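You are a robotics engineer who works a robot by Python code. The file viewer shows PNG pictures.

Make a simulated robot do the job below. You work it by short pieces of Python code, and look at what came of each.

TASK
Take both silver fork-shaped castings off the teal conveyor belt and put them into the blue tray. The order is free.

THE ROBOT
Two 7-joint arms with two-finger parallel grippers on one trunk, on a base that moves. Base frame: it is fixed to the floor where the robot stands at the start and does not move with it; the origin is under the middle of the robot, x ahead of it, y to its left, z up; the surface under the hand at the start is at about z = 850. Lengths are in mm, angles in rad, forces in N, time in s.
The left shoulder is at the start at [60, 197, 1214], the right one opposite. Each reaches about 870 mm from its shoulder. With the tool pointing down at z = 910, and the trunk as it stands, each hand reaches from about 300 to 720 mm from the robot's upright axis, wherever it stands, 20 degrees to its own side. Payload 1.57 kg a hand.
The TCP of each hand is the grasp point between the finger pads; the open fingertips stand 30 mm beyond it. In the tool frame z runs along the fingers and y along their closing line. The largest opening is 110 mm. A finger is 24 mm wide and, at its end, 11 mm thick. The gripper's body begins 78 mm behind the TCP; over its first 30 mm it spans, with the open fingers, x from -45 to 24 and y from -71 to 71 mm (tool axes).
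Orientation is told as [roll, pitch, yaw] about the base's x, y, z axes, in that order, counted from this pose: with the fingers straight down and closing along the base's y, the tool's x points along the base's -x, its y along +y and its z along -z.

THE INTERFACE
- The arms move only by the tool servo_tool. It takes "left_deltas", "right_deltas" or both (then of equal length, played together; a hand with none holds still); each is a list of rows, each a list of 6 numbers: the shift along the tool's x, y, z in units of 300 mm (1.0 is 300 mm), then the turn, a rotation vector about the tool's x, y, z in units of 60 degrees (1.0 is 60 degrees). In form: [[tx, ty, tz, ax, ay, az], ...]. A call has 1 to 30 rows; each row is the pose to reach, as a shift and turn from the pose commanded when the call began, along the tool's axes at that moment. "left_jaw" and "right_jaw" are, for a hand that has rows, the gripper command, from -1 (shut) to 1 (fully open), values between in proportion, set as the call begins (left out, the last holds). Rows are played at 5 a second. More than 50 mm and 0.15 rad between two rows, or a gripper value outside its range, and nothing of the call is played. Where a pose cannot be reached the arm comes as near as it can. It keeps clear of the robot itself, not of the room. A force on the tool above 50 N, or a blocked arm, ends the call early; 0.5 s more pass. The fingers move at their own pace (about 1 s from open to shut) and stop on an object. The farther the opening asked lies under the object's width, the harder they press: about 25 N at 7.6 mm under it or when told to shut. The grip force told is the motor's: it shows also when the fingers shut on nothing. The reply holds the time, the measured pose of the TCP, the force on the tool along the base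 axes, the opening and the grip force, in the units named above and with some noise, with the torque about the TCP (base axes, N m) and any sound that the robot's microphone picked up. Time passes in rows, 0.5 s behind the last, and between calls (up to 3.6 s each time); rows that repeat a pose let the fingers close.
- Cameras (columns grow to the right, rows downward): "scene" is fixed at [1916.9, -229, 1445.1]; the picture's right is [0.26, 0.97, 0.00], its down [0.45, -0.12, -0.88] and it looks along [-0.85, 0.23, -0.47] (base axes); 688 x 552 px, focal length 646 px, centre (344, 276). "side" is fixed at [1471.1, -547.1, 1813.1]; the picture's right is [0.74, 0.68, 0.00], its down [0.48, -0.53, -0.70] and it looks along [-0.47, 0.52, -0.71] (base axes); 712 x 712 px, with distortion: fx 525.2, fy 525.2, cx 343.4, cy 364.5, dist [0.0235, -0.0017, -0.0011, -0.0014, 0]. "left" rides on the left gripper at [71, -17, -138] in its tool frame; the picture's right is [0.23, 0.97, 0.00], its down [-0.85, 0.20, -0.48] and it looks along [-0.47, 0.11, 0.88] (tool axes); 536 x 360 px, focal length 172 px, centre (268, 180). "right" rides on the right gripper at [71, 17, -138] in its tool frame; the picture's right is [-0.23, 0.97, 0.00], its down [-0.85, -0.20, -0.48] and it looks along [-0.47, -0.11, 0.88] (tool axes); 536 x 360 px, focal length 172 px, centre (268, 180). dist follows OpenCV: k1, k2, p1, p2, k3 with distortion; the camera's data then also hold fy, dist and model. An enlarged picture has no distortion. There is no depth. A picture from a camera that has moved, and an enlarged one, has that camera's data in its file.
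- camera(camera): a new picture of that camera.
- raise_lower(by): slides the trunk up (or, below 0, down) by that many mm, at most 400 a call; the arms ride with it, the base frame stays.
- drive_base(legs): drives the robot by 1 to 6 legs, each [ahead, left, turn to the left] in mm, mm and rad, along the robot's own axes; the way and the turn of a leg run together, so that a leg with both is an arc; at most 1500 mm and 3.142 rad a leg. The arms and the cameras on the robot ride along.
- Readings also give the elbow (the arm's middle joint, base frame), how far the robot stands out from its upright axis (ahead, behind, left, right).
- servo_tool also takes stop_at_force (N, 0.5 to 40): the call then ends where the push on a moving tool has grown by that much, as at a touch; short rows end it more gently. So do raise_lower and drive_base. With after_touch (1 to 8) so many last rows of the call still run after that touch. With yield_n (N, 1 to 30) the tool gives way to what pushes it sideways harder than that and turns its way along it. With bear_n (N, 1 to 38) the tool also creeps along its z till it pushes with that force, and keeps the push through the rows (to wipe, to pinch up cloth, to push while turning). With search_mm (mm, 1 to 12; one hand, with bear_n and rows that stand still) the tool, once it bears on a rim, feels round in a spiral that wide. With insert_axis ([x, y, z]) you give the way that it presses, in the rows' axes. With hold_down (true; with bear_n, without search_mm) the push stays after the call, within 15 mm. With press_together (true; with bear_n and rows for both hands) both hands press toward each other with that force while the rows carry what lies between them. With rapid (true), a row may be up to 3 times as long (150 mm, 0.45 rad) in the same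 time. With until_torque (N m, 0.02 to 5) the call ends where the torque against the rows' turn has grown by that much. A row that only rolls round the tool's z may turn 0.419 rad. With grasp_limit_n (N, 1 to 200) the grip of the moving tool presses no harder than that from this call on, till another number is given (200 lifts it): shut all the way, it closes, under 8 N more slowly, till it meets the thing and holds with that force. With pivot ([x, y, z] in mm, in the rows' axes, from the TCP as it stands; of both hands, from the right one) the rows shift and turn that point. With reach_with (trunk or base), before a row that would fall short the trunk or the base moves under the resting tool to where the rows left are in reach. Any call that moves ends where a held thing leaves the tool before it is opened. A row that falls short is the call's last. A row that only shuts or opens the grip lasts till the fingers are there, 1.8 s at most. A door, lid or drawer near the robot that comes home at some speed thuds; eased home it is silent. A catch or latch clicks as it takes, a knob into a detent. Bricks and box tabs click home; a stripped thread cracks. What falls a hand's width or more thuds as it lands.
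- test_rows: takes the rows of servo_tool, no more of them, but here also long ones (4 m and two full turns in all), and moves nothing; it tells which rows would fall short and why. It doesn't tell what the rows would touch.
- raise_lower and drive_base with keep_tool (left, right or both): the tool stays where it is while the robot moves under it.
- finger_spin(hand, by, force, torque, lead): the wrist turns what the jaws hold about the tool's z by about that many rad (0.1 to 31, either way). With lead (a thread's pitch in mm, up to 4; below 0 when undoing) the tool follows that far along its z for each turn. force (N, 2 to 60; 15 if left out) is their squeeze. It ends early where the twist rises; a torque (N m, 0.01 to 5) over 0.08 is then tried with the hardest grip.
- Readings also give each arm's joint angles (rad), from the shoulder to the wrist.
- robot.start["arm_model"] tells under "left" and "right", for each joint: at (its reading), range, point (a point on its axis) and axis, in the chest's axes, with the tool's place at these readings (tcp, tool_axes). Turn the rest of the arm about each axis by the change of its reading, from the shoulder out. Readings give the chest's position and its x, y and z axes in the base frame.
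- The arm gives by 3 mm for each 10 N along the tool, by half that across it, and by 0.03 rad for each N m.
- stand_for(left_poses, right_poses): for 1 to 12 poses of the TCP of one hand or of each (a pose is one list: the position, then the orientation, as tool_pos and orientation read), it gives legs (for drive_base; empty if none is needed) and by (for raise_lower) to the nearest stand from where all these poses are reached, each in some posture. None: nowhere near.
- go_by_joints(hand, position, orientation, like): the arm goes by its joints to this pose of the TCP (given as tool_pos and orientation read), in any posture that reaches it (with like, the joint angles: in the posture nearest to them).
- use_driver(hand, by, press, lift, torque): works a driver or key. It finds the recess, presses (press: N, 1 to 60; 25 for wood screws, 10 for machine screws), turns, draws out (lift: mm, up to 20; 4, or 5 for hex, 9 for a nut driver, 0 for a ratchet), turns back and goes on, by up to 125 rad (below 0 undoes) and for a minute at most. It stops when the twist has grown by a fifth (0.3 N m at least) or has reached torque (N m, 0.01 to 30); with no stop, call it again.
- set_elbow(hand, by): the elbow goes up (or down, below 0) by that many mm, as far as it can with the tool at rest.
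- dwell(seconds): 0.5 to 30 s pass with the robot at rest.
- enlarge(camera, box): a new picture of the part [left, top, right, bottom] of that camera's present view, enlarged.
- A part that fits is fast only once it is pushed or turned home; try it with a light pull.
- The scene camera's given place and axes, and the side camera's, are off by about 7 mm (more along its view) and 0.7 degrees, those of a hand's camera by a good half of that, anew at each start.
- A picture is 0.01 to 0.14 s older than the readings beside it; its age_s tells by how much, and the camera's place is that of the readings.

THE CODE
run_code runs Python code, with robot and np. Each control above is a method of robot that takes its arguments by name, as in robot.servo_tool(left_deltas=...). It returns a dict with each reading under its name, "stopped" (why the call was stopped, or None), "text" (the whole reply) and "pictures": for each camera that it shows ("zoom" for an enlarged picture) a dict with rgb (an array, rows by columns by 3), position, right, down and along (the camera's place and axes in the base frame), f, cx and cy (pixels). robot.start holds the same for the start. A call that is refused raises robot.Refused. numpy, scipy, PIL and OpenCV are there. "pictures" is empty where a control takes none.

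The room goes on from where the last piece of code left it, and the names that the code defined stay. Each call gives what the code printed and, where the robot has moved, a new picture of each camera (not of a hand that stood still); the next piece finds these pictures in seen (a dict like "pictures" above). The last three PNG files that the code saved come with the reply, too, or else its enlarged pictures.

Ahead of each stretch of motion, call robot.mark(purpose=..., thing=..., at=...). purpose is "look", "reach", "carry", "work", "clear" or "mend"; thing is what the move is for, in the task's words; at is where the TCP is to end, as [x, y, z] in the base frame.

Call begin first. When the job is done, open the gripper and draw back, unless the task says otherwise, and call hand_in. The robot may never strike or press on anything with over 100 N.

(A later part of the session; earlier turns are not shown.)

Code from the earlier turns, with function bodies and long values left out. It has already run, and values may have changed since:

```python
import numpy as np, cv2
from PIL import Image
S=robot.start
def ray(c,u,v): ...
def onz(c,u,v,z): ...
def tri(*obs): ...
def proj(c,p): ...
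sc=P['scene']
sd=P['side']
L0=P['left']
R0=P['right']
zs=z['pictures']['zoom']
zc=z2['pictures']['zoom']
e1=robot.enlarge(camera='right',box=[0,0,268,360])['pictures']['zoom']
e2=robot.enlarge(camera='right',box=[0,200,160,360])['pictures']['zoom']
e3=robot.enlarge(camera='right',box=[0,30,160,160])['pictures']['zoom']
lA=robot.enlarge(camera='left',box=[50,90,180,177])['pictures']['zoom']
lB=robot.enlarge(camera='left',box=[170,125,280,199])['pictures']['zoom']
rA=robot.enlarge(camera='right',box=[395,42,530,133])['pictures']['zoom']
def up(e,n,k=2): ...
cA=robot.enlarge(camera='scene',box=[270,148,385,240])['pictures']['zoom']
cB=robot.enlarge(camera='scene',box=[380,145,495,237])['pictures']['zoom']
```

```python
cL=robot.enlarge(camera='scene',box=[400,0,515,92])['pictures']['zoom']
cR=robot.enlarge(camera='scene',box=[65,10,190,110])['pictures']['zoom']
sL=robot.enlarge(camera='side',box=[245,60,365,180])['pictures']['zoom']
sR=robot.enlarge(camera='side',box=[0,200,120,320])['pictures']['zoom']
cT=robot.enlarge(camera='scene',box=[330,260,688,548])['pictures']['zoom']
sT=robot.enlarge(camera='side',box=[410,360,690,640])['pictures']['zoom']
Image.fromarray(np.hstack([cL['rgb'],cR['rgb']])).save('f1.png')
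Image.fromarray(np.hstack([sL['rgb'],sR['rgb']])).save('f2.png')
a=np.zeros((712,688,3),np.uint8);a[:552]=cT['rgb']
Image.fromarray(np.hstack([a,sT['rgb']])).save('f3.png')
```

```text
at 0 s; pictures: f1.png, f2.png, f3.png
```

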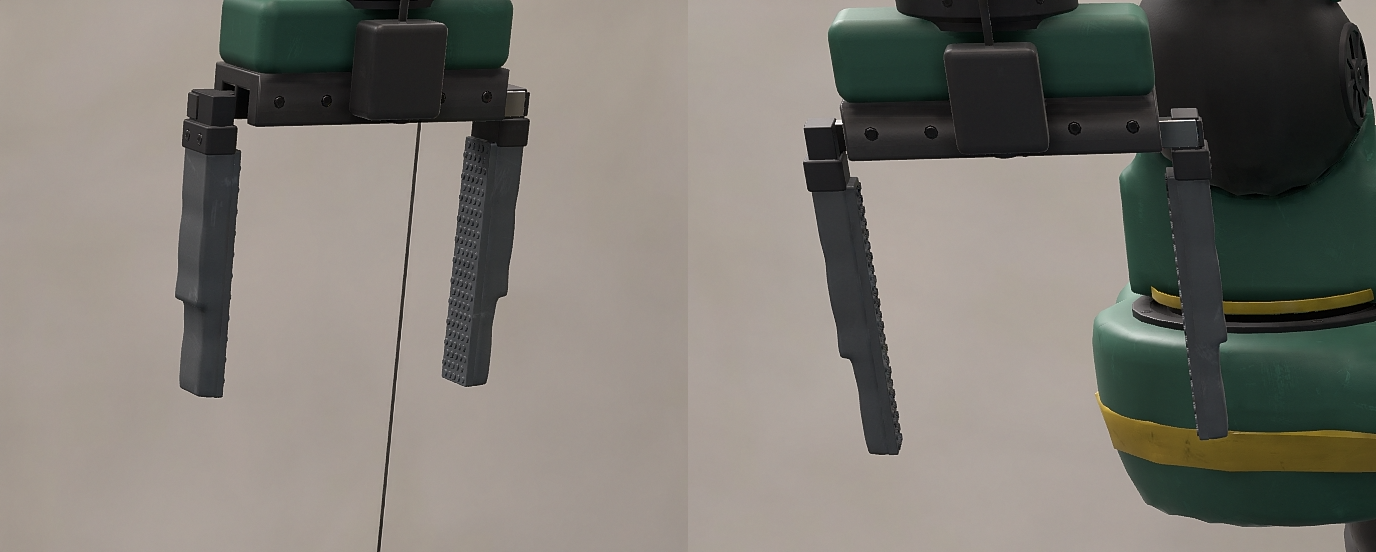

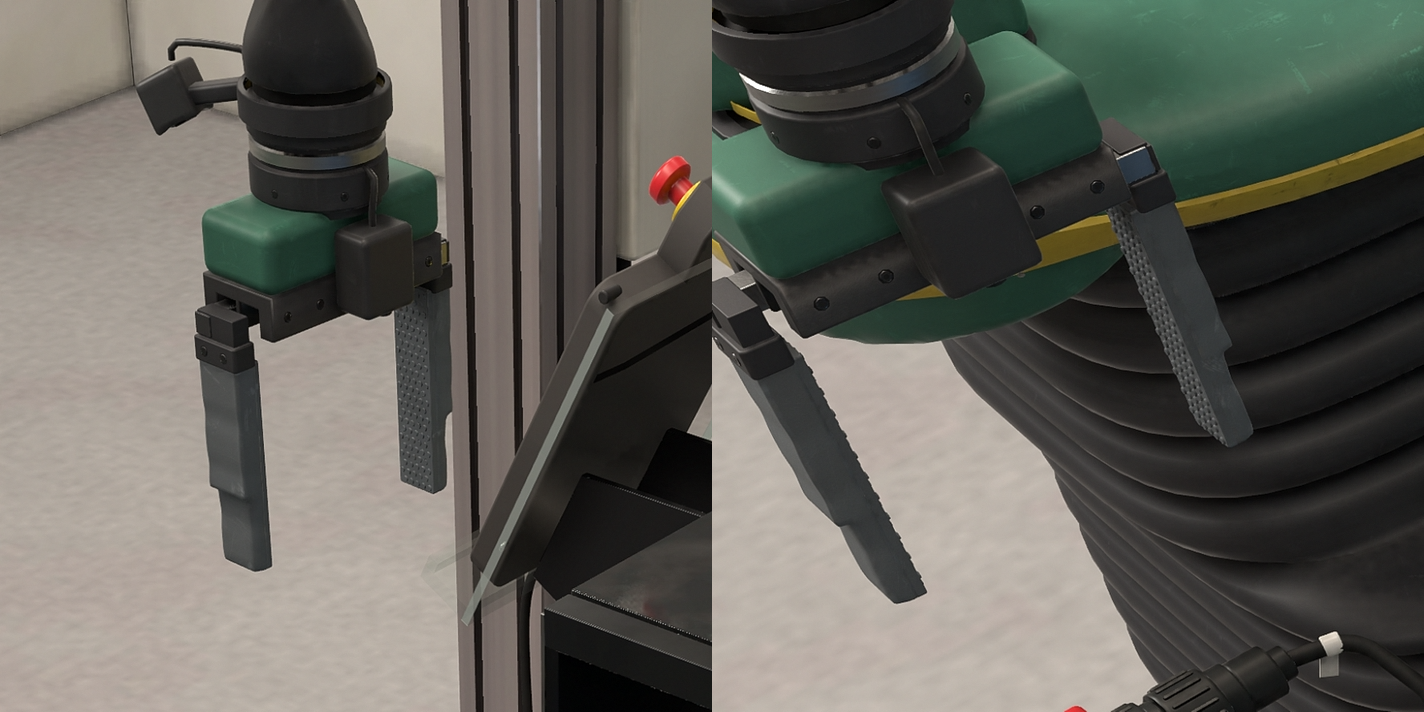

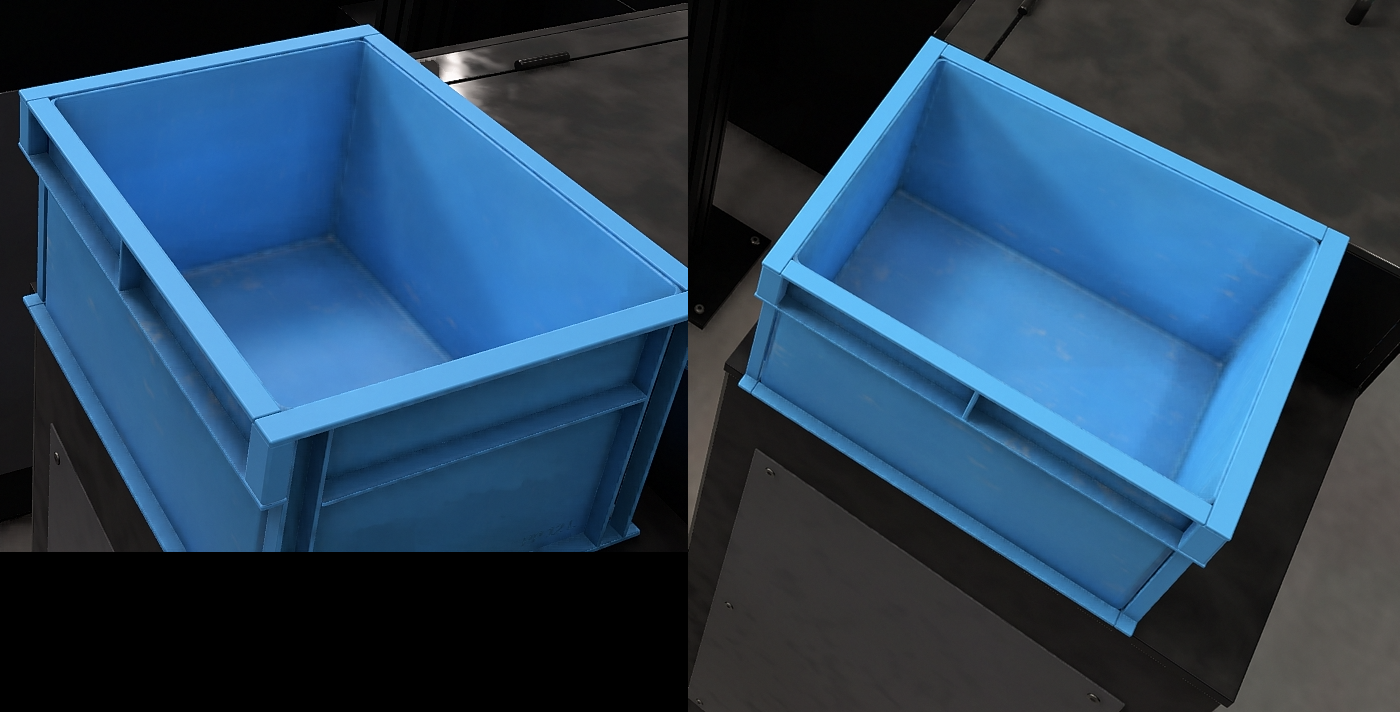

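```python
from scipy.spatial.transform import Rotation as Rot
from scipy.optimize import least_squares
for e in (lA,lB,L0): e['n']='left'
for e in (rA,R0,e1,e2,e3): e['n']='right'
for e in (cA,cB,cL,cR,cT,sc,zc): e['n']='scene'
for e in (zs,sL,sR,sT,sd): e['n']='side'
h=lambda c,u,v:(c,u/2,v/2)
OB={
'Adot':[h(lA,411,262),h(rA,620,231),h(cA,628,383),h(zs,287,760)],
'A1':[h(lA,396,162),h(rA,654,106),h(cA,603,344),h(zs,243,728)],
'A2':[h(lA,585,272),h(rA,829,144),h(cA,833,355),h(zs,379,693)],
'A3':[h(lA,479,617),h(rA,481,674),h(cA,746,582),h(zs,495,911)],
'A4':[h(lA,305,530),h(rA,327,648),h(cA,498,568),h(zs,353,951)],
'Ah':[h(lA,438,406),h(rA,561,414),h(cA,671,455),h(zs,365,816)],
'A5':[h(lA,864,385),h(rA,941,205),h(cA,1134,477),h(zs,562,702)],
'A6':[h(lA,736,692),h(rA,594,696),h(cA,1068,712),h(zs,686,916)],
'Bdot':[h(lB,670,392),h(cB,832,346),h(zs,1028,404)],
'B1':[h(lB,765,373),h(cB,902,315),h(zs,1048,367)],
'B2':[h(lB,745,531),h(cB,1024,397),h(zs,1149,413)],
'B3':[h(cB,464,463),h(zs,922,572)],
'B4':[h(cB,364,380),h(zs,821,521)],
'Bh':[h(lB,516,417),h(cB,695,389),h(zs,988,466)],
'B5':[h(lB,735,674),h(cB,1164,607),h(zs,1285,531)],
'B6':[h(lB,304,617),h(cB,590,682),h(zs,1062,695)],
'B6b':[h(cB,587,728),h(zs,1062,718)],
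'A6b':[h(cA,1068,760),h(zs,688,940)],
'A4b':[h(cA,497,678),h(zs,359,1007)],
'k1':[h(cA,904,235),h(zs,295,546)],'k2':[h(cA,1087,215),h(zs,382,495)],
'k3':[h(cB,293,879),h(zs,1080,938)],'k4':[h(cB,506,850),h(zs,1160,873)],
'fL-':[(cL,223,396),(sL,271,567)],'fL+':[(cL,466,386),(sL,432,492)],
'fR-':[(cR,212,453),(sR,214,595)],'fR+':[(cR,511,440),(sR,517,447)],
'T1':[(cT,20,92),(sT,75,262)],'T2':[(cT,368,25),(sT,244,37)],'T3':[(cT,270,442),(sT,542,540)],
'I1':[(cT,50,98),(sT,105,260)],'I2':[(cT,366,37),(sT,254,56)],'I3':[(cT,283,410),(sT,524,504)],'I4':[(cT,684,290),(sT,634,241)],
'Ib':[(cT,333,235),(sT,211,190)],
}
lt=np.array(S['left_tool_pos']);rt=np.array(S['right_tool_pos'])
KN={'fL-':lt+[10,-55,-30],'fL+':lt+[10,55,-30],'fR-':rt+[10,-55,-30],'fR+':rt+[10,55,-30]}
names=['scene','side','left','right']
def corr(c,x):
    B=np.array([c['right'],c['down'],c['along']]).T
    U,_,Vt=np.linalg.svd(B);B=U@Vt
    B2=B@Rot.from_rotvec(x[3:]).as_matrix()
    d=dict(c);d['position']=np.array(c['position'])+B@x[:3];d['right'],d['down'],d['along']=B2.T
    return d
def bundle(OB,KN):
    keys=list(OB)
    x0=np.concatenate([np.zeros(24)]+[tri(*OB[k])[0] for k in keys])
    def res(x):
        r=[];cache={}
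        for i,n in enumerate(names):
            sp,sr=(np.array([5,5,8.]),0.009) if i<2 else (np.array([2.5,2.5,3.5]),0.005)
            r+=list(x[6*i:6*i+3]/sp)+list(x[6*i+3:6*i+6]/sr)
        for j,k in enumerate(keys):
            p=x[24+3*j:27+3*j]
            for c,u,v in OB[k]:
                if id(c) not in cache:
                    i=names.index(c['n']);cache[id(c)]=corr(c,x[6*i:6*i+6])
                r+=list((proj(cache[id(c)],p)-[u,v])/1.2)
            if k in KN: r+=list((p-KN[k])/[2,1.2,1.2])
        return np.array(r)
    s=least_squares(res,x0,x_scale='jac',loss='soft_l1')
    CX={n:s.x[6*i:6*i+6] for i,n in enumerate(names)}
    PT={k:s.x[24+3*j:27+3*j] for j,k in enumerate(keys)}
    return CX,PT,s
CX,PT,s=bundle(OB,KN)
np.set_printoptions(suppress=True,precision=3,linewidth=150)
print(s.cost,np.abs(s.fun).max())
for n in names: print(n,CX[n][:3].round(1),np.degrees(CX[n][3:]).round(2))
C=lambda c,n=None:corr(c,CX[n or c['n']])
for k in PT: print(k,PT[k].round(1),[round(float(np.linalg.norm(proj(C(c),PT[k])-[u,v])),1) for c,u,v in OB[k]], (PT[k]-KN[k]).round(1) if k in KN else '')
```

```text
19.521887569580265 1.9526858909732425
scene [-2.   0.7  5.8] [-0.49  0.75 -0.26]
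side [ 1.6 -2.   0.8] [-0.65 -0.02 -0.24]
left [-0.6 -1.8  6.5] [ 0.05  0.18 -0.12]
right [ 0.1 -0.7  2. ] [ 0.34 -0.2   0.06]
Adot [432.  128.6 884.6] [0.6, 0.3, 0.5, 0.6] 
A1 [405.5 129.6 883.6] [0.2, 0.3, 0.3, 0.9] 
A2 [424.2 174.5 883.6] [0.3, 0.9, 0.5, 0.7] 
A3 [543.5 124.9 883.6] [0.2, 0.4, 0.5, 0.8] 
A4 [525.1  79.5 883.9] [0.8, 0.5, 0.6, 0.4] 
Ah [474.2 127.  884.2] [0.2, 0.2, 0.2, 0.3] 
A5 [448.8 233.9 860.2] [0.4, 0.1, 0.6, 0.7] 
A6 [568.6 183.6 860.3] [0.5, 0.5, 0.2, 0.4] 
Bdot [466.3 454.4 884.6] [0.1, 0.1, 0.2] 
B1 [454.6 476.8 885.5] [2.5, 2.2, 0.6] 
B2 [503.6 481.5 884. ] [0.6, 0.9, 1.0] 
B3 [511.9 352.8 883.7] [0.1, 0.2] 
B4 [464.5 348.5 885.4] [0.0, 0.1] 
Bh [483.4 415.5 884.3] [0.6, 0.5, 0.2] 
B5 [567.1 486.4 860.3] [0.3, 0.4, 1.1] 
B6 [576.9 356.1 860.6] [0.3, 0.2, 0.8] 
B6b [577.3 356.  850.9] [0.1, 0.2] 
A6b [568.4 183.7 850. ] [0.4, 0.8] 
A4b [523.6  79.3 859.9] [0.3, 0.5] 
k1 [322.  218.8 872.4] [0.6, 1.1] 
k2 [320.3 261.7 872.8] [0.1, 0.1] 
k3 [685.9 252.3 874.7] [0.3, 0.6] 
k4 [681.5 295.9 874. ] [0.0, 0.0] 
fL- [ 354.2  446.4 1130.2] [1.0, 1.3] [ 0.3 -0.6  0.2]
fL+ [ 353.9  558.2 1130.3] [0.6, 0.5] [-0.   1.2  0.3]
fR- [ 447.2 -349.  1125.9] [1.5, 2.1] [-0.1 -1.   0.1]
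fR+ [ 447.7 -237.4 1126. ] [1.2, 1.5] [0.4 0.6 0.2]
T1 [1245.4  -47.3 1020.3] [0.6, 0.6] 
T2 [1221.2  218.6 1021.7] [0.2, 0.2] 
T3 [1563.  -19. 1023.] [0.2, 0.2] 
I1 [1259.9  -31.6 1021.4] [0.4, 0.4] 
I2 [1237.4  207.5 1021.5] [0.8, 1.0] 
I3 [1546.2   -4.4 1022. ] [0.1, 0.2] 
I4 [1524.3  231.7 1023.3] [0.4, 0.6] 
Ib [1241.1  204.   849.9] [0.7, 0.9]
at 0 s; pictures: none, as the robot has not moved
```

```python
Rc,Lc,sdc,scc=C(R0),C(L0),C(sd),C(sc)
print('cab foot',onz(C(e3),300,142,0).round(),onz(C(e3),295,130,0).round(),'rail',onz(C(e3),286,143,0).round(),onz(C(e3),336,220,0).round())
def onplane(c,u,v,p0,n):
    o,d=ray(c,u,v);n=np.array(n,float);return o+d*((np.array(p0)-o)@n)/(d@n)
p0=onz(C(e3),300,142,0);a=onz(C(e3),336,220,0)-onz(C(e3),286,143,0);print('dir',np.degrees(np.arctan2(a[1],a[0])))
n=[-a[1],a[0],0]
for uv in [(181,231),(355,48),(187,247),(178,261),(0,113),(0,128),(0,290),(0,75),(0,110)]:
    print(uv,onplane(C(e2),*uv,p0,n).round(), onz(C(e2),*uv,900).round())
print('housing',tri((sdc,16,331),(Rc,82,125)),tri((sdc,48,508),(scc,0,217)),tri((sdc,143,434),(scc,100,207)),tri((Rc,187,86),(scc,94,137)),tri((Rc,82,125),(scc,1,144)))
print('floor',onz(sdc,177,668,0),onz(sdc,398,632,0),onz(sdc,497,711,0), onz(sdc,414,487,0),onz(sdc,375,461,0))
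def ortho(c,z,x0,x1,y0,y1,s):
    xs=np.arange(x1,x0,-s);ys=np.arange(y1,y0,-s)
    X,Y=np.meshgrid(xs,ys,indexing='ij')
    Q=np.stack([X,Y,np.full_like(X,z)],-1)-c['position']
    x=Q@c['right'];y=Q@c['down'];w=Q@c['along'];x=x/w;y=y/w
    if 'dist' in c:
        k1,k2,p1,p2,k3=c['dist'];r=x*x+y*y;q=1+k1*r+k2*r*r
        w=np.where(r>1.5,-1,w)
        x,y=x*q+2*p1*x*y+p2*(r+2*x*x),y*q+p1*(r+2*y*y)+2*p2*x*y
    u=c['cx']+c['f']*x-.5;v=c['cy']+c['f']*y-.5;u[w<=0]=-9
    return cv2.remap(c['rgb'],u.astype('f4'),v.astype('f4'),cv2.INTER_CUBIC)
def grid(im,x0,x1,y0,y1,s,g):
    im=im.copy()
    for x in np.arange(np.ceil(x0/g)*g,x1,g):
        r=int((x1-x)/s);cv2.line(im,(0,r),(im.shape[1],r),(255,255,0),1);cv2.putText(im,str(int(x)),(2,r-2),0,.4,(255,60,60))
    for y in np.arange(np.ceil(y0/g)*g,y1,g):
        r=int((y1-y)/s);cv2.line(im,(r,0),(r,im.shape[0]),(255,255,0),1);cv2.putText(im,str(int(y)),(r+2,12),0,.4,(255,60,60))
    return im
def local(c,z,cen,ang,half=110,s=1/3):
    R=Rot.from_euler('z',-ang).as_matrix();d=dict(c)
    d['position']=R@(c['position']-np.array([cen[0],cen[1],0]))
    for k in('right','down','along'):d[k]=R@c[k]
    return grid(ortho(d,float(z),-half,half,-half,half,s),-half,half,-half,half,s,20)
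def ang(v):return np.arctan2(v[1],v[0])
aA=np.mean([ang(PT['A1']-PT['A4']),ang(PT['A2']-PT['A3']),ang(PT['A5']-PT['A6'])])-np.pi/2
aB=np.mean([ang(PT['B1']-PT['B4']),ang(PT['B2']-PT['B3']),ang(PT['B5']-PT['B6'])])-np.pi/2
print(np.degrees([aA,aB]))
Image.fromarray(np.vstack([np.hstack([local(C(lA),876,PT['Ah'],aA),local(C(zs),876,PT['Ah'],aA)]),np.hstack([local(C(lB),876,PT['Bh'],aB),local(C(zs),876,PT['Bh'],aB)])])).save('o1.png')
lb=robot.enlarge(camera='left',box=[80,0,260,120])['pictures']['zoom'];lb['n']='left'
rb=robot.enlarge(camera='right',box=[230,0,380,100])['pictures']['zoom'];rb['n']='right'
g=lambda im:(255*(im/255.)**.6).astype('u1')
Image.fromarray(g(np.vstack([lb['rgb'],rb['rgb']]))).resize((1072,1440),Image.LANCZOS).save('o2.png')
```

```text
cab foot [   88. -1291.     0.] [   64. -1287.     0.] rail [   82. -1325.     0.] [  259. -1315.     0.]
dir 3.2551052101304196
(181, 231) [  968. -1241.   898.] [  965. -1236.   900.]
(355, 48) [ 1003. -1239.   354.] [ 633. -680.  900.]
(187, 247) [  999. -1240.   911.] [ 1017. -1266.   900.]
(178, 261) [ 1003. -1239.   932.] [ 1059. -1324.   900.]
(0, 113) [  627. -1261.   901.] [  627. -1263.   900.]
(0, 128) [  644. -1260.   914.] [  654. -1295.   900.]
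(0, 290) [  823. -1250.  1042.] [ 1080. -1798.   900.]
(0, 75) [  581. -1263.   868.] [  565. -1190.   900.]
(0, 110) [  623. -1261.   898.] [  622. -1257.   900.]
housing (array([ 383.2, -433.5, 1087.4]), [51.1, 51.1]) (array([ 792.6, -536.9,  995.5]), [19.4, 19.4]) (array([ 790.9, -360.2, 1003.2]), [2.7, 2.7]) (array([ 336.5, -394.9, 1001.3]), [0.1, 0.1]) (array([ 348.7, -590.4, 1001.5]), [0.9, 0.9])
floor [ 796.292 -554.552    0.   ] [1230.999  -18.027    0.   ] [1575.201   11.677    0.   ] [949.346 435.837   0.   ] [760.108 423.546   0.   ]
[67.291  4.15 ]
at 0 s; pictures: o1.png, o2.png
```

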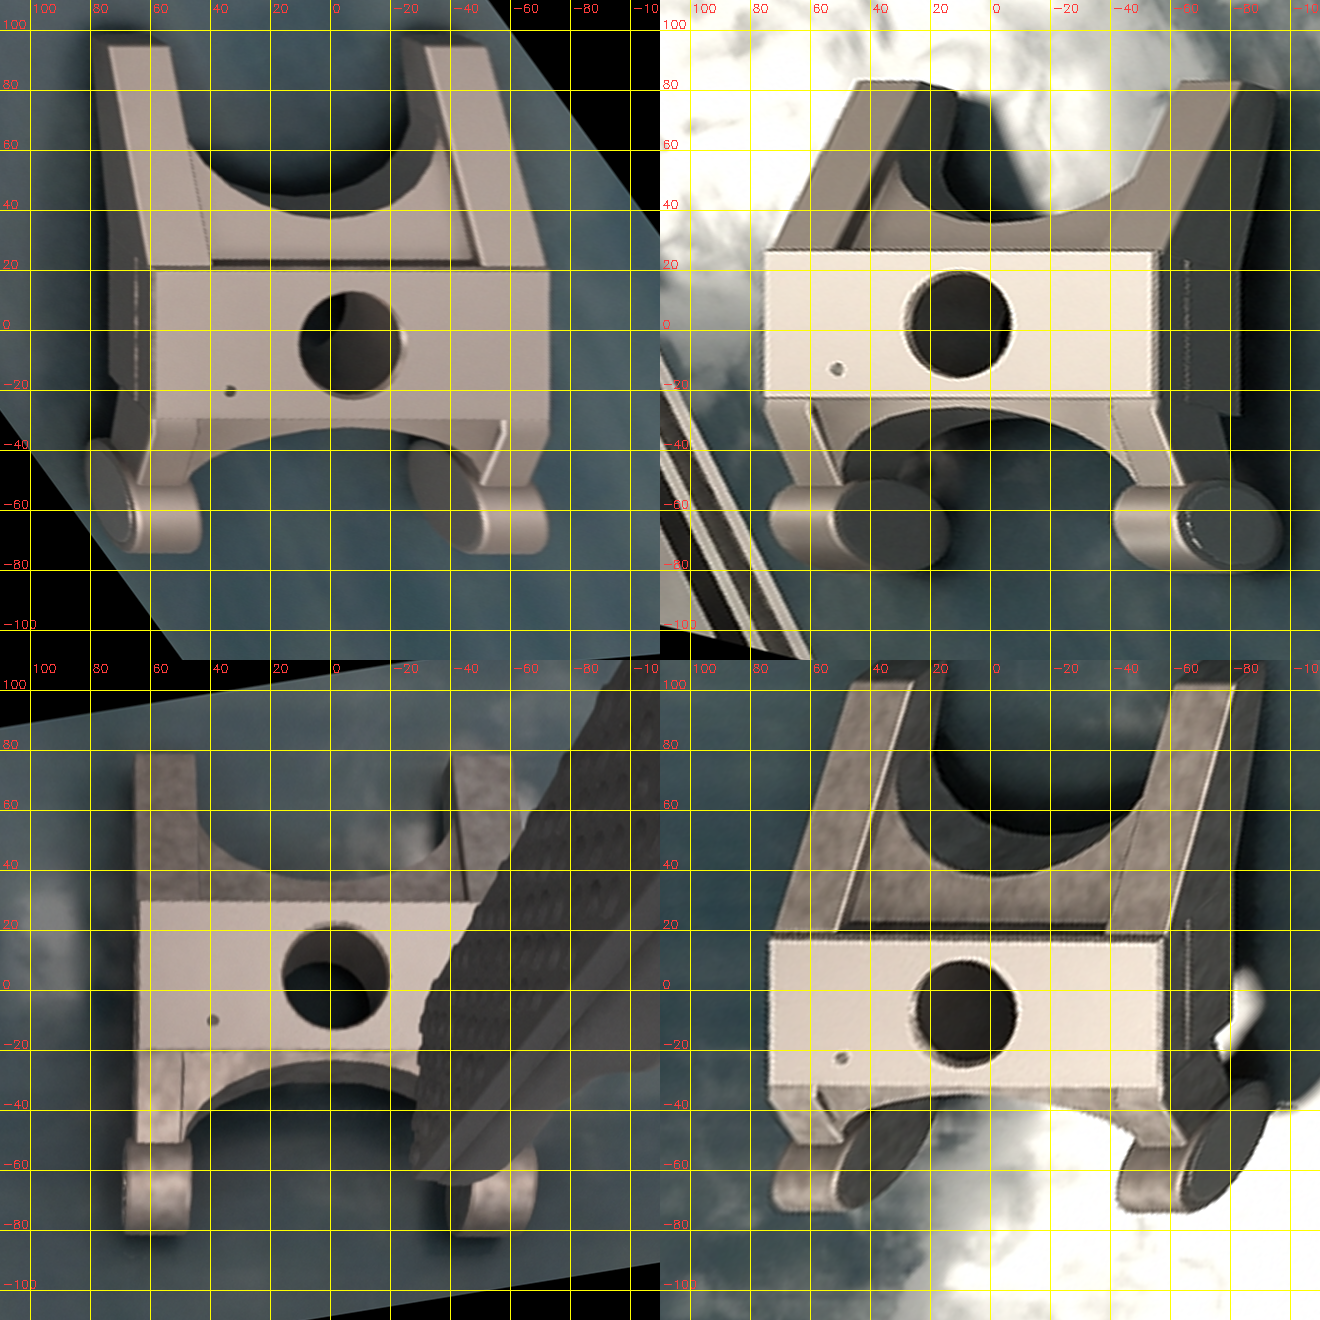

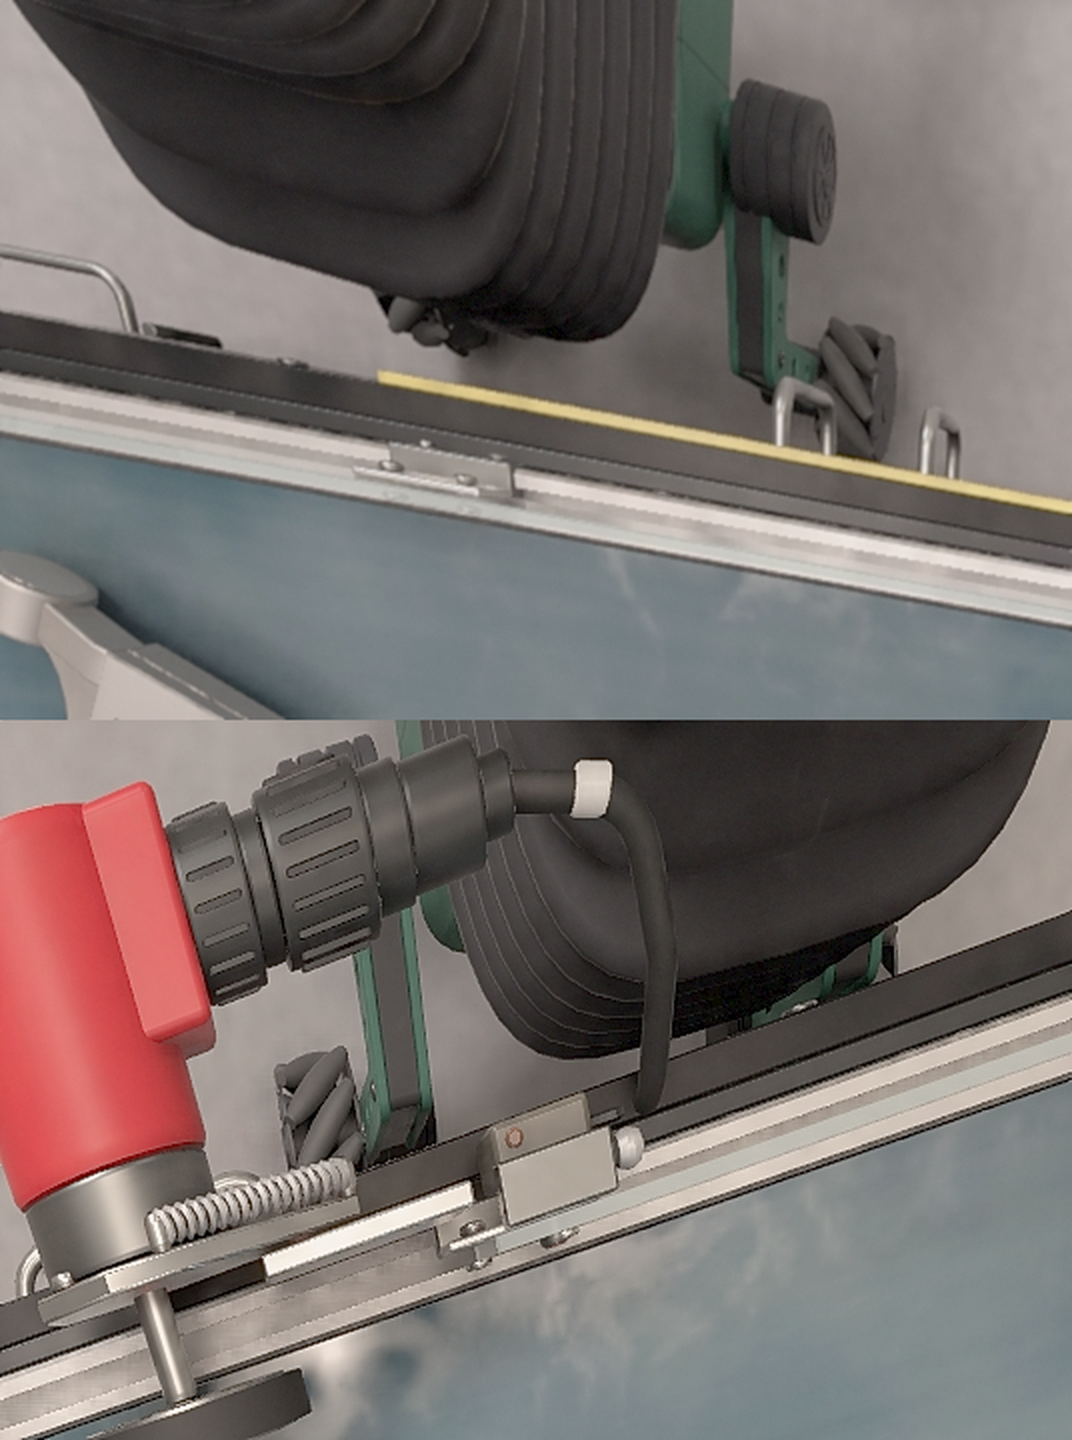

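```python
from scipy.spatial.transform import Slerp
D0=np.diag([-1.,1,-1])
def Rof(o): return Rot.from_euler('xyz',o).as_matrix()@D0
last=S
def pose(hand,r=None):
    r=r or last
    return np.array(r[hand+'_tool_pos'],float),np.array(r[hand+'_orientation'],float)
def rows(hand,poses,base=None):
    p0,o0=base or pose(hand);R0_=Rof(o0);out=[]
    for p,o in poses:
        out.append([float(x) for x in list(R0_.T@(np.array(p)-p0)/300)+list(Rot.from_matrix(R0_.T@Rof(o)).as_rotvec()/(np.pi/3))])
    return out
def ease(n,a=.25):
    t=(np.arange(n)+.5)/n;v=np.minimum(1,np.minimum(t,1-t)/a);return np.cumsum(v)/v.sum()
def bez(ctrl,o0,o1,n,turn=(0,1)):
    from math import comb
    ctrl=np.array(ctrl,float);k=len(ctrl)-1;t=np.linspace(0,1,400)
    B=sum(comb(k,i)*((1-t)**(k-i)*t**i)[:,None]*ctrl[i] for i in range(k+1))
    L=np.r_[0,np.cumsum(np.linalg.norm(np.diff(B,axis=0),axis=1))];L/=L[-1]
    out=[]
    for s_ in ease(n):
        w=np.clip((s_-turn[0])/(turn[1]-turn[0]),0,1)
        out.append((np.array([np.interp(s_,L,B[:,j]) for j in range(3)]),np.array(o0)*(1-w)+np.array(o1)*w))
    return out
def steps(r):
    r=np.vstack([np.zeros(6),r]);d=np.diff(r,axis=0)
    return np.linalg.norm(d[:,:3],axis=1).max()*300,np.linalg.norm(d[:,3:],axis=1).max()*np.pi/3
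u=lambda a:np.array([np.cos(a),np.sin(a),0])
gA=PT['Ah']+5*u(aA);gB=PT['Bh']+5*u(aB)
yA=aA-np.pi/2;yB=aB+np.pi/2
hA=np.r_[gA[:2],965];hB=np.r_[gB[:2],965]
pl,ol=pose('left');pr,or_=pose('right')
RL=rows('left',bez([pl,hB+[0,0,130],hB],ol,[0,0,yB],17))
RR=rows('right',bez([pr,hA+[0,-30,130],hA],or_,[0,0,yA],17))
print(gA,gB,steps(RL),steps(RR))
print(robot.test_rows(left_deltas=RL,right_deltas=RR)['text'])
print('wheel',onz(C(lb),895/2,400/2,50),onz(C(lb),880/2,458/2,50),onz(C(rb),280/2,(1110-720)/2,60), 'hub',onz(C(lb),835/2,170/2,250))
print('chest',onplane(scc,139,72,[20,0,0],[1,0,0]),onplane(scc,345,68,[20,0,0],[1,0,0]))
```

```text
[476.144 131.657 884.194] [488.405 415.881 884.274] (np.float64(21.585169774527017), np.float64(0.12873225808480884)) (np.float64(38.165600444228886), np.float64(0.031128650327888984))
every row is in reach
wheel [226.269 240.341  50.   ] [280.512 231.73   50.   ] [ 199.294 -235.509   60.   ] hub [ 94.01 214.32 250.  ]
chest [  20.    -283.653 1083.264] [  20.     298.458 1070.278]
at 0 s; pictures: scene, side
```

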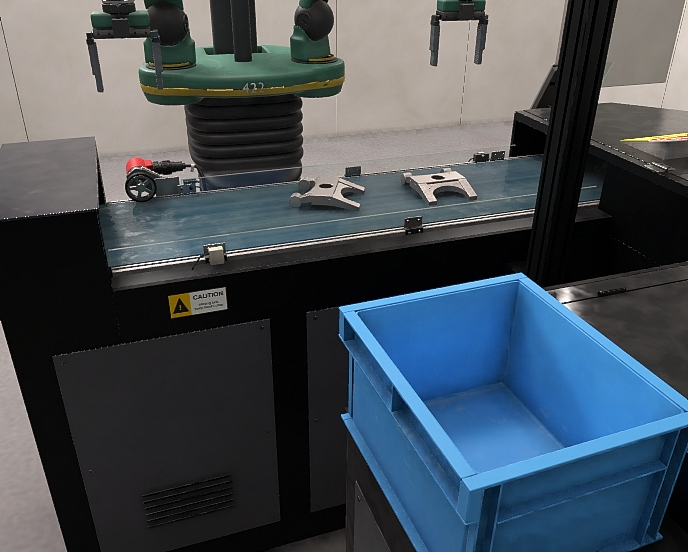

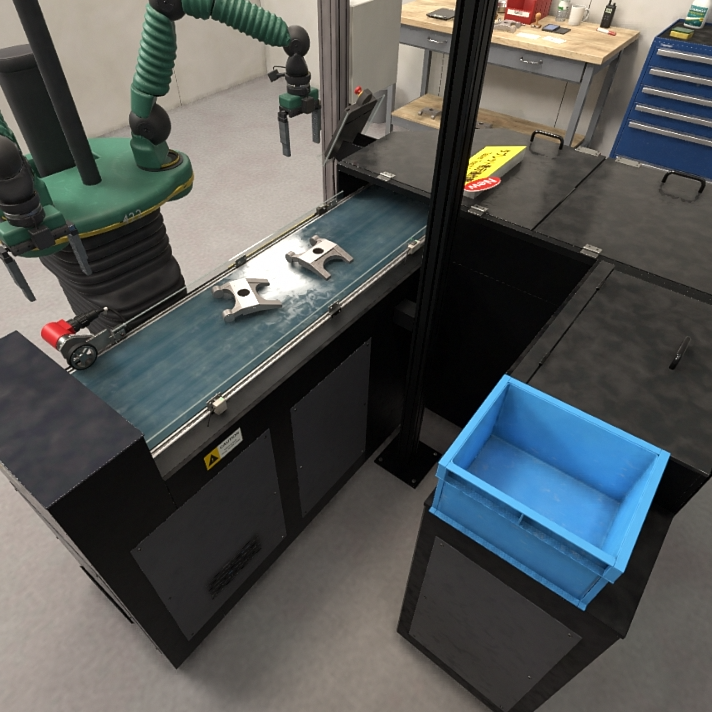

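```python
robot.mark(purpose='reach',thing='both silver fork-shaped castings',at=[float(gA[0]),float(gA[1]),884.])
last=robot.servo_tool(left_deltas=RL,right_deltas=RR,left_jaw=0.68,right_jaw=0.68)
print(last['text'])
hl=robot.enlarge(camera='left',box=[134,40,402,220])['pictures']['zoom'];hl['n']='left'
hr=robot.enlarge(camera='right',box=[134,40,402,220])['pictures']['zoom'];hr['n']='right'
Image.fromarray(np.hstack([local(C(hr),884,PT['Ah'],aA),local(C(hl),884,PT['Bh'],aB)])).save('o1.png')
```

```text
time_s: 4.6
left_tool_pos: [488.9, 415.0, 967.5]
left_orientation: [0.0, 0.002, 1.645]
left_wrist_force: [-0.3, -0.2, -0.2]
left_wrist_torque: [0.0, 0.0, -0.02]
left_gripper_width: 92.1
left_grip_force: 0.1
left_joint angles: [0.278, 0.775, -0.265, 1.627, 0.267, 0.775, 0.983]
left_elbow: [287.1, 271.0, 1409.6]
right_tool_pos: [476.7, 130.2, 965.9]
right_orientation: [0.001, -0.004, -0.393]
right_wrist_force: [0.9, 0.4, 0.7]
right_wrist_torque: [0.03, 0.01, 0.02]
right_gripper_width: 92.0
right_grip_force: 0.0
right_joint angles: [-0.464, 0.922, 0.328, 1.365, -0.337, 0.906, 1.271]
right_elbow: [292.5, -66.6, 1374.2]
left joints allow a turn about the tool's z of: [4.887, -2.443]
right joints allow a turn about the tool's z of: [0.0, -4.712]
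trunk travel left (down, up): [-709.0, 281.0]
robot x, y, heading: [4.7, -0.0, 0.003]
stands out: [552.0, 290.0, 470.0, 285.0]
chest position: [2.6, 1.4, 1212.5]
chest axes: [[1.0, 0.0, -0.0024], [0.0, 1.0, -0.0018], [0.0024, 0.0018, 1.0]]
at 5 s; pictures: scene, right, left, side, o1.png
```

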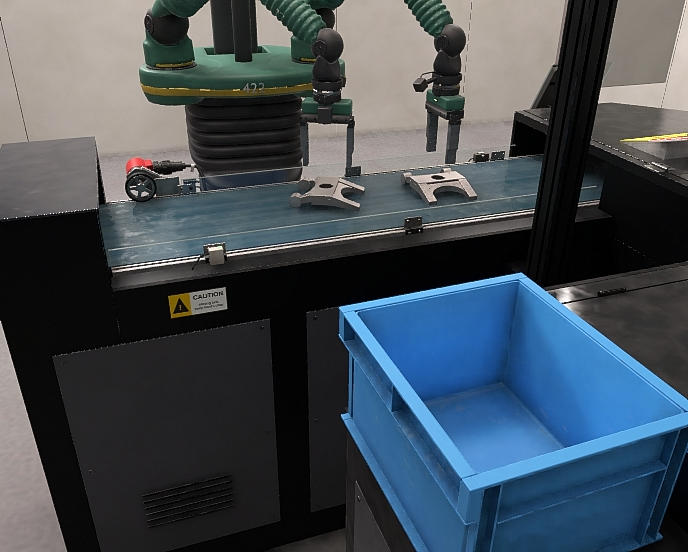

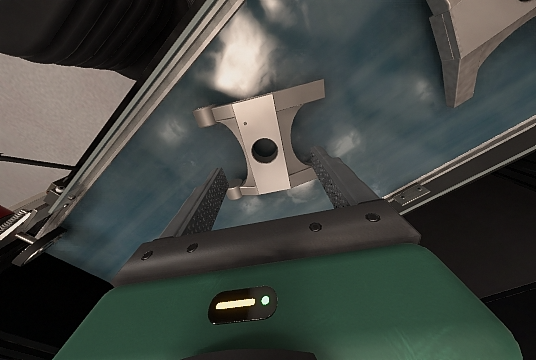

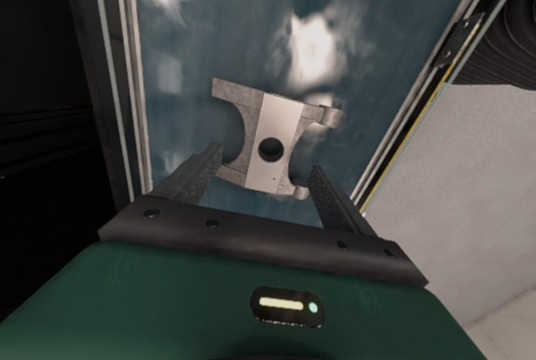

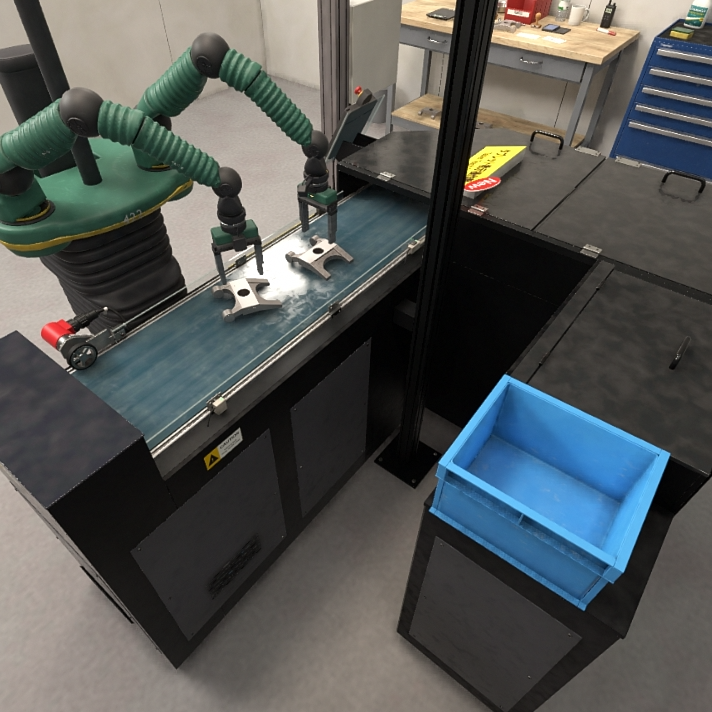

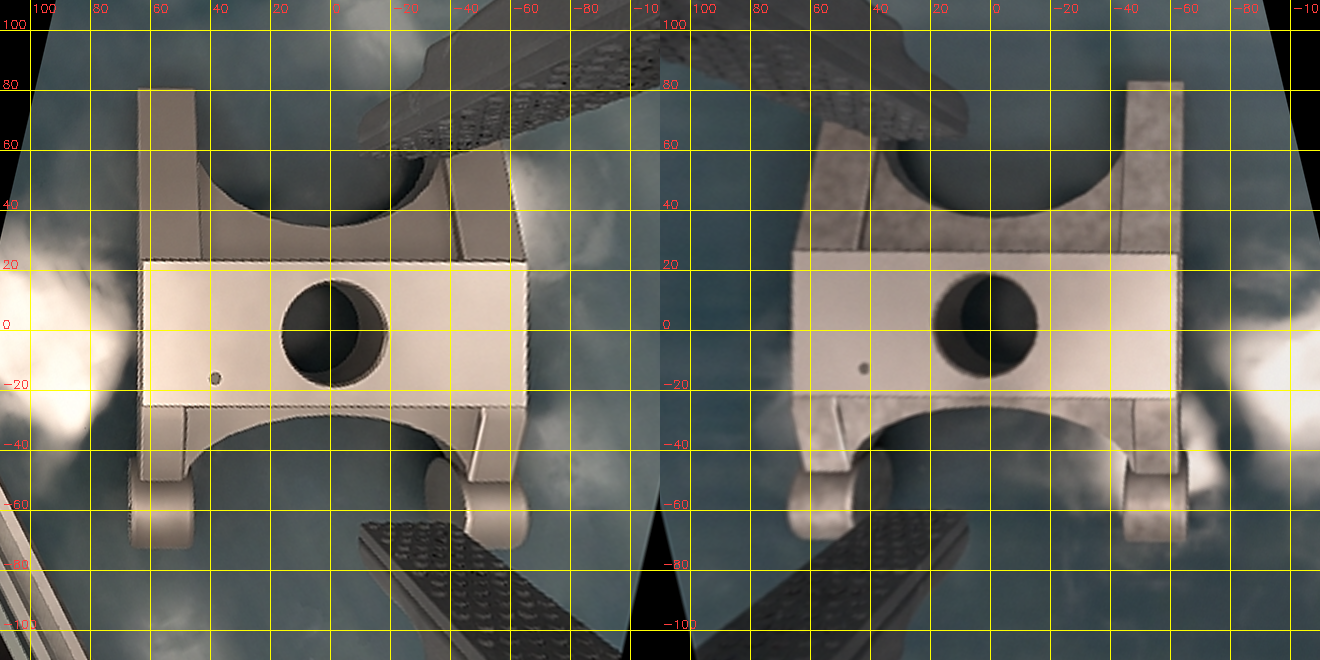

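```python
def line(hand,p1,o1,n):
    p0,o0=pose(hand);return rows(hand,bez([p0,p1],o0,o1,n))
tA=np.r_[(gA-0.7*u(aA)-0.7*u(aA+np.pi/2))[:2],885];tB=np.r_[(gB+1*u(aB)+1*u(aB+np.pi/2))[:2],885]
last=robot.servo_tool(left_deltas=line('left',tB,[0,0,yB],6),right_deltas=line('right',tA,[0,0,yA],6))
def show(r):
    print('stopped',r['stopped'],'t',r['time_s'])
    for hnd in('left','right'):print(hnd,*[r.get(hnd+'_'+k) for k in('tool_pos','orientation','wrist_force','wrist_torque','gripper_width','grip_force','elbow')])
    print(r['robot x, y, heading'],r['stands out'],r['chest position'])
show(last)
ok=last['stopped'] is None and all(np.linalg.norm(last[k+'_wrist_force'])<4 for k in('left','right'))
if ok:
    Z=[[0.]*6]*3
    last=robot.servo_tool(left_deltas=Z,right_deltas=Z,left_jaw=-1,right_jaw=-1)
    print(last['text'])
```

```text
stopped None t 6.3
left [488.9, 416.7, 884.5] [0.0, 0.002, 1.645] [0.3, 0.4, -0.2] [-0.02, 0.0, 0.0] 92.1 0.1 [321.9, 291.8, 1364.4]
right [476.2, 131.8, 883.7] [-0.002, -0.001, -0.401] [-0.1, 0.3, -0.7] [-0.02, -0.01, -0.03] 92.0 0.0 [316.4, -52.9, 1323.4]
[4.7, -0.0, 0.003] [553.0, 290.0, 473.0, 285.0] [2.5, 1.4, 1214.2]
time_s: 7.4
left_tool_pos: [488.7, 416.7, 885.0]
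left_orientation: [-0.003, 0.003, 1.638]
left_wrist_force: [-2.7, 0.4, -0.5]
left_mean force: [-1.11, -0.18, 0.34]
left_wrist_torque: [-0.1, -0.45, 0.01]
left_gripper_width: 67.0
left_grip_force: 25.0
left_joint angles: [0.318, 0.965, -0.216, 1.585, 0.312, 0.621, 0.942]
left_elbow: [319.5, 288.8, 1361.4]
right_tool_pos: [476.2, 131.5, 883.8]
right_orientation: [-0.002, 0.006, -0.399]
right_wrist_force: [-0.1, -1.6, 0.1]
right_mean force: [0.22, -0.41, 0.3]
right_wrist_torque: [0.29, 0.04, -0.09]
right_gripper_width: 66.9
right_grip_force: 24.6
right_joint angles: [-0.469, 1.1, 0.325, 1.316, -0.407, 0.791, 1.314]
right_elbow: [315.7, -55.8, 1323.8]
left joints allow a turn about the tool's z of: [4.887, -2.443]
right joints allow a turn about the tool's z of: [0.0, -4.712]
trunk travel left (down, up): [-709.0, 281.0]
robot x, y, heading: [4.7, -0.0, 0.003]
stands out: [547.0, 290.0, 472.0, 285.0]
chest position: [2.5, 0.9, 1214.1]
chest axes: [[1.0, 0.0, -0.0025], [0.0, 1.0, -0.0017], [0.0025, 0.0017, 1.0]]
at 7 s; pictures: scene, right, left, side
```

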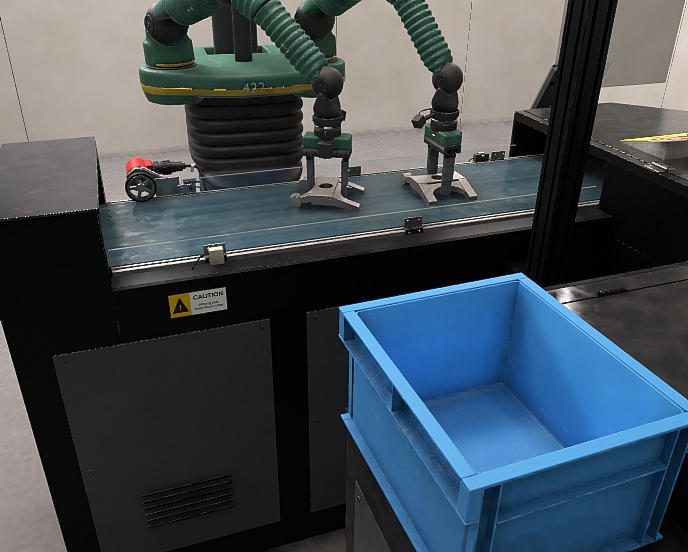

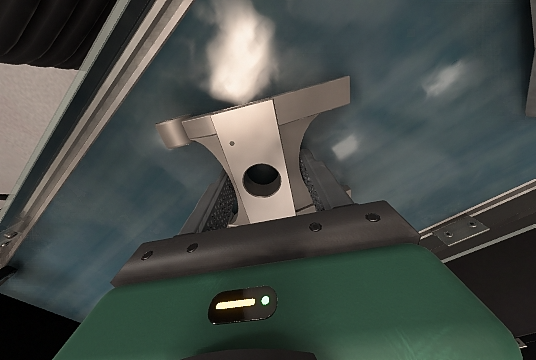

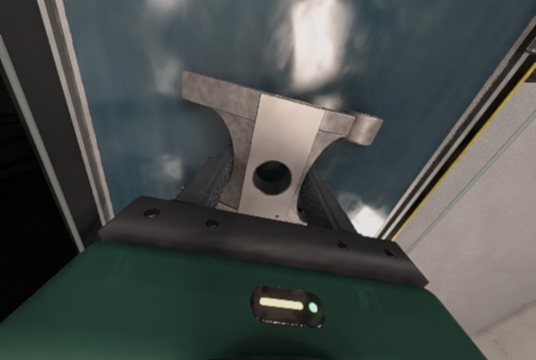

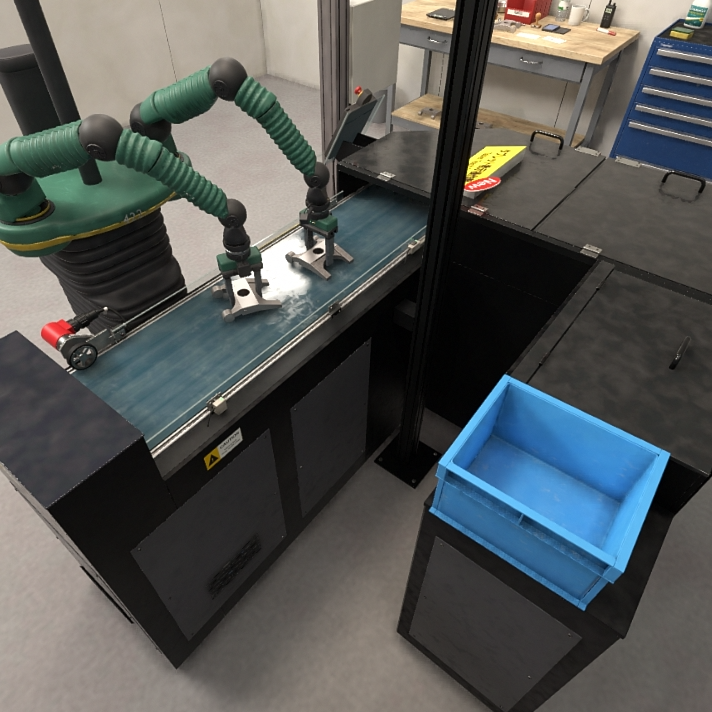

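```python
G0=last
gl0=robot.enlarge(camera='left',box=[134,50,402,230])['pictures']['zoom'];gl0['n']='left'
gr0=robot.enlarge(camera='right',box=[134,50,402,230])['pictures']['zoom'];gr0['n']='right'
robot.mark(purpose='carry',thing='both silver fork-shaped castings',at=[480.,-170.,1130.])
last=robot.servo_tool(left_deltas=line('left',np.r_[pose('left')[0][:2],960],[0,0,yB],6),right_deltas=line('right',np.r_[pose('right')[0][:2],960],[0,0,yA],6))
show(last)
gl1=robot.enlarge(camera='left',box=[134,50,402,230])['pictures']['zoom'];gl1['n']='left'
gr1=robot.enlarge(camera='right',box=[134,50,402,230])['pictures']['zoom'];gr1['n']='right'
Image.fromarray(np.vstack([np.hstack([gl0['rgb'],gr0['rgb']]),np.hstack([gl1['rgb'],gr1['rgb']])])).save('o1.png')
pl,ol=pose('left');pr,or_=pose('right')
RL=rows('left',bez([pl,pl+[0,0,150],[485,170,1130]],ol,[0,0,np.pi/2],14))
RR=rows('right',bez([pr,pr+[0,-40,150],[485,-170,1130]],or_,[0,0,-np.pi/2],14,turn=(.1,1)))
print(steps(RL),steps(RR),robot.test_rows(left_deltas=RL,right_deltas=RR)['text'])
```

```text
stopped stopped in row 6 (left hand): the held thing left the tool; the commanded pose is now the measured one t 9.4
left [490.5, 416.4, 960.8] [0.002, -0.003, 1.65] [-0.5, 0.2, 1.1] [-0.02, 0.01, -0.03] 0.1 17.9 [295.0, 274.2, 1408.7]
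right [476.1, 133.4, 961.7] [0.004, -0.002, -0.399] [0.0, 0.4, -7.4] [0.01, 0.0, 0.0] 66.7 24.5 [296.6, -65.4, 1373.7]
[4.7, -0.0, 0.003] [548.0, 290.0, 470.0, 284.0] [5.6, 2.2, 1212.5]
(np.float64(31.444463839101893), np.float64(0.007500469579866452)) (np.float64(35.11577534645207), np.float64(0.12316344835324002)) every row is in reach
at 9 s; pictures: scene, right, left, side, o1.png
```

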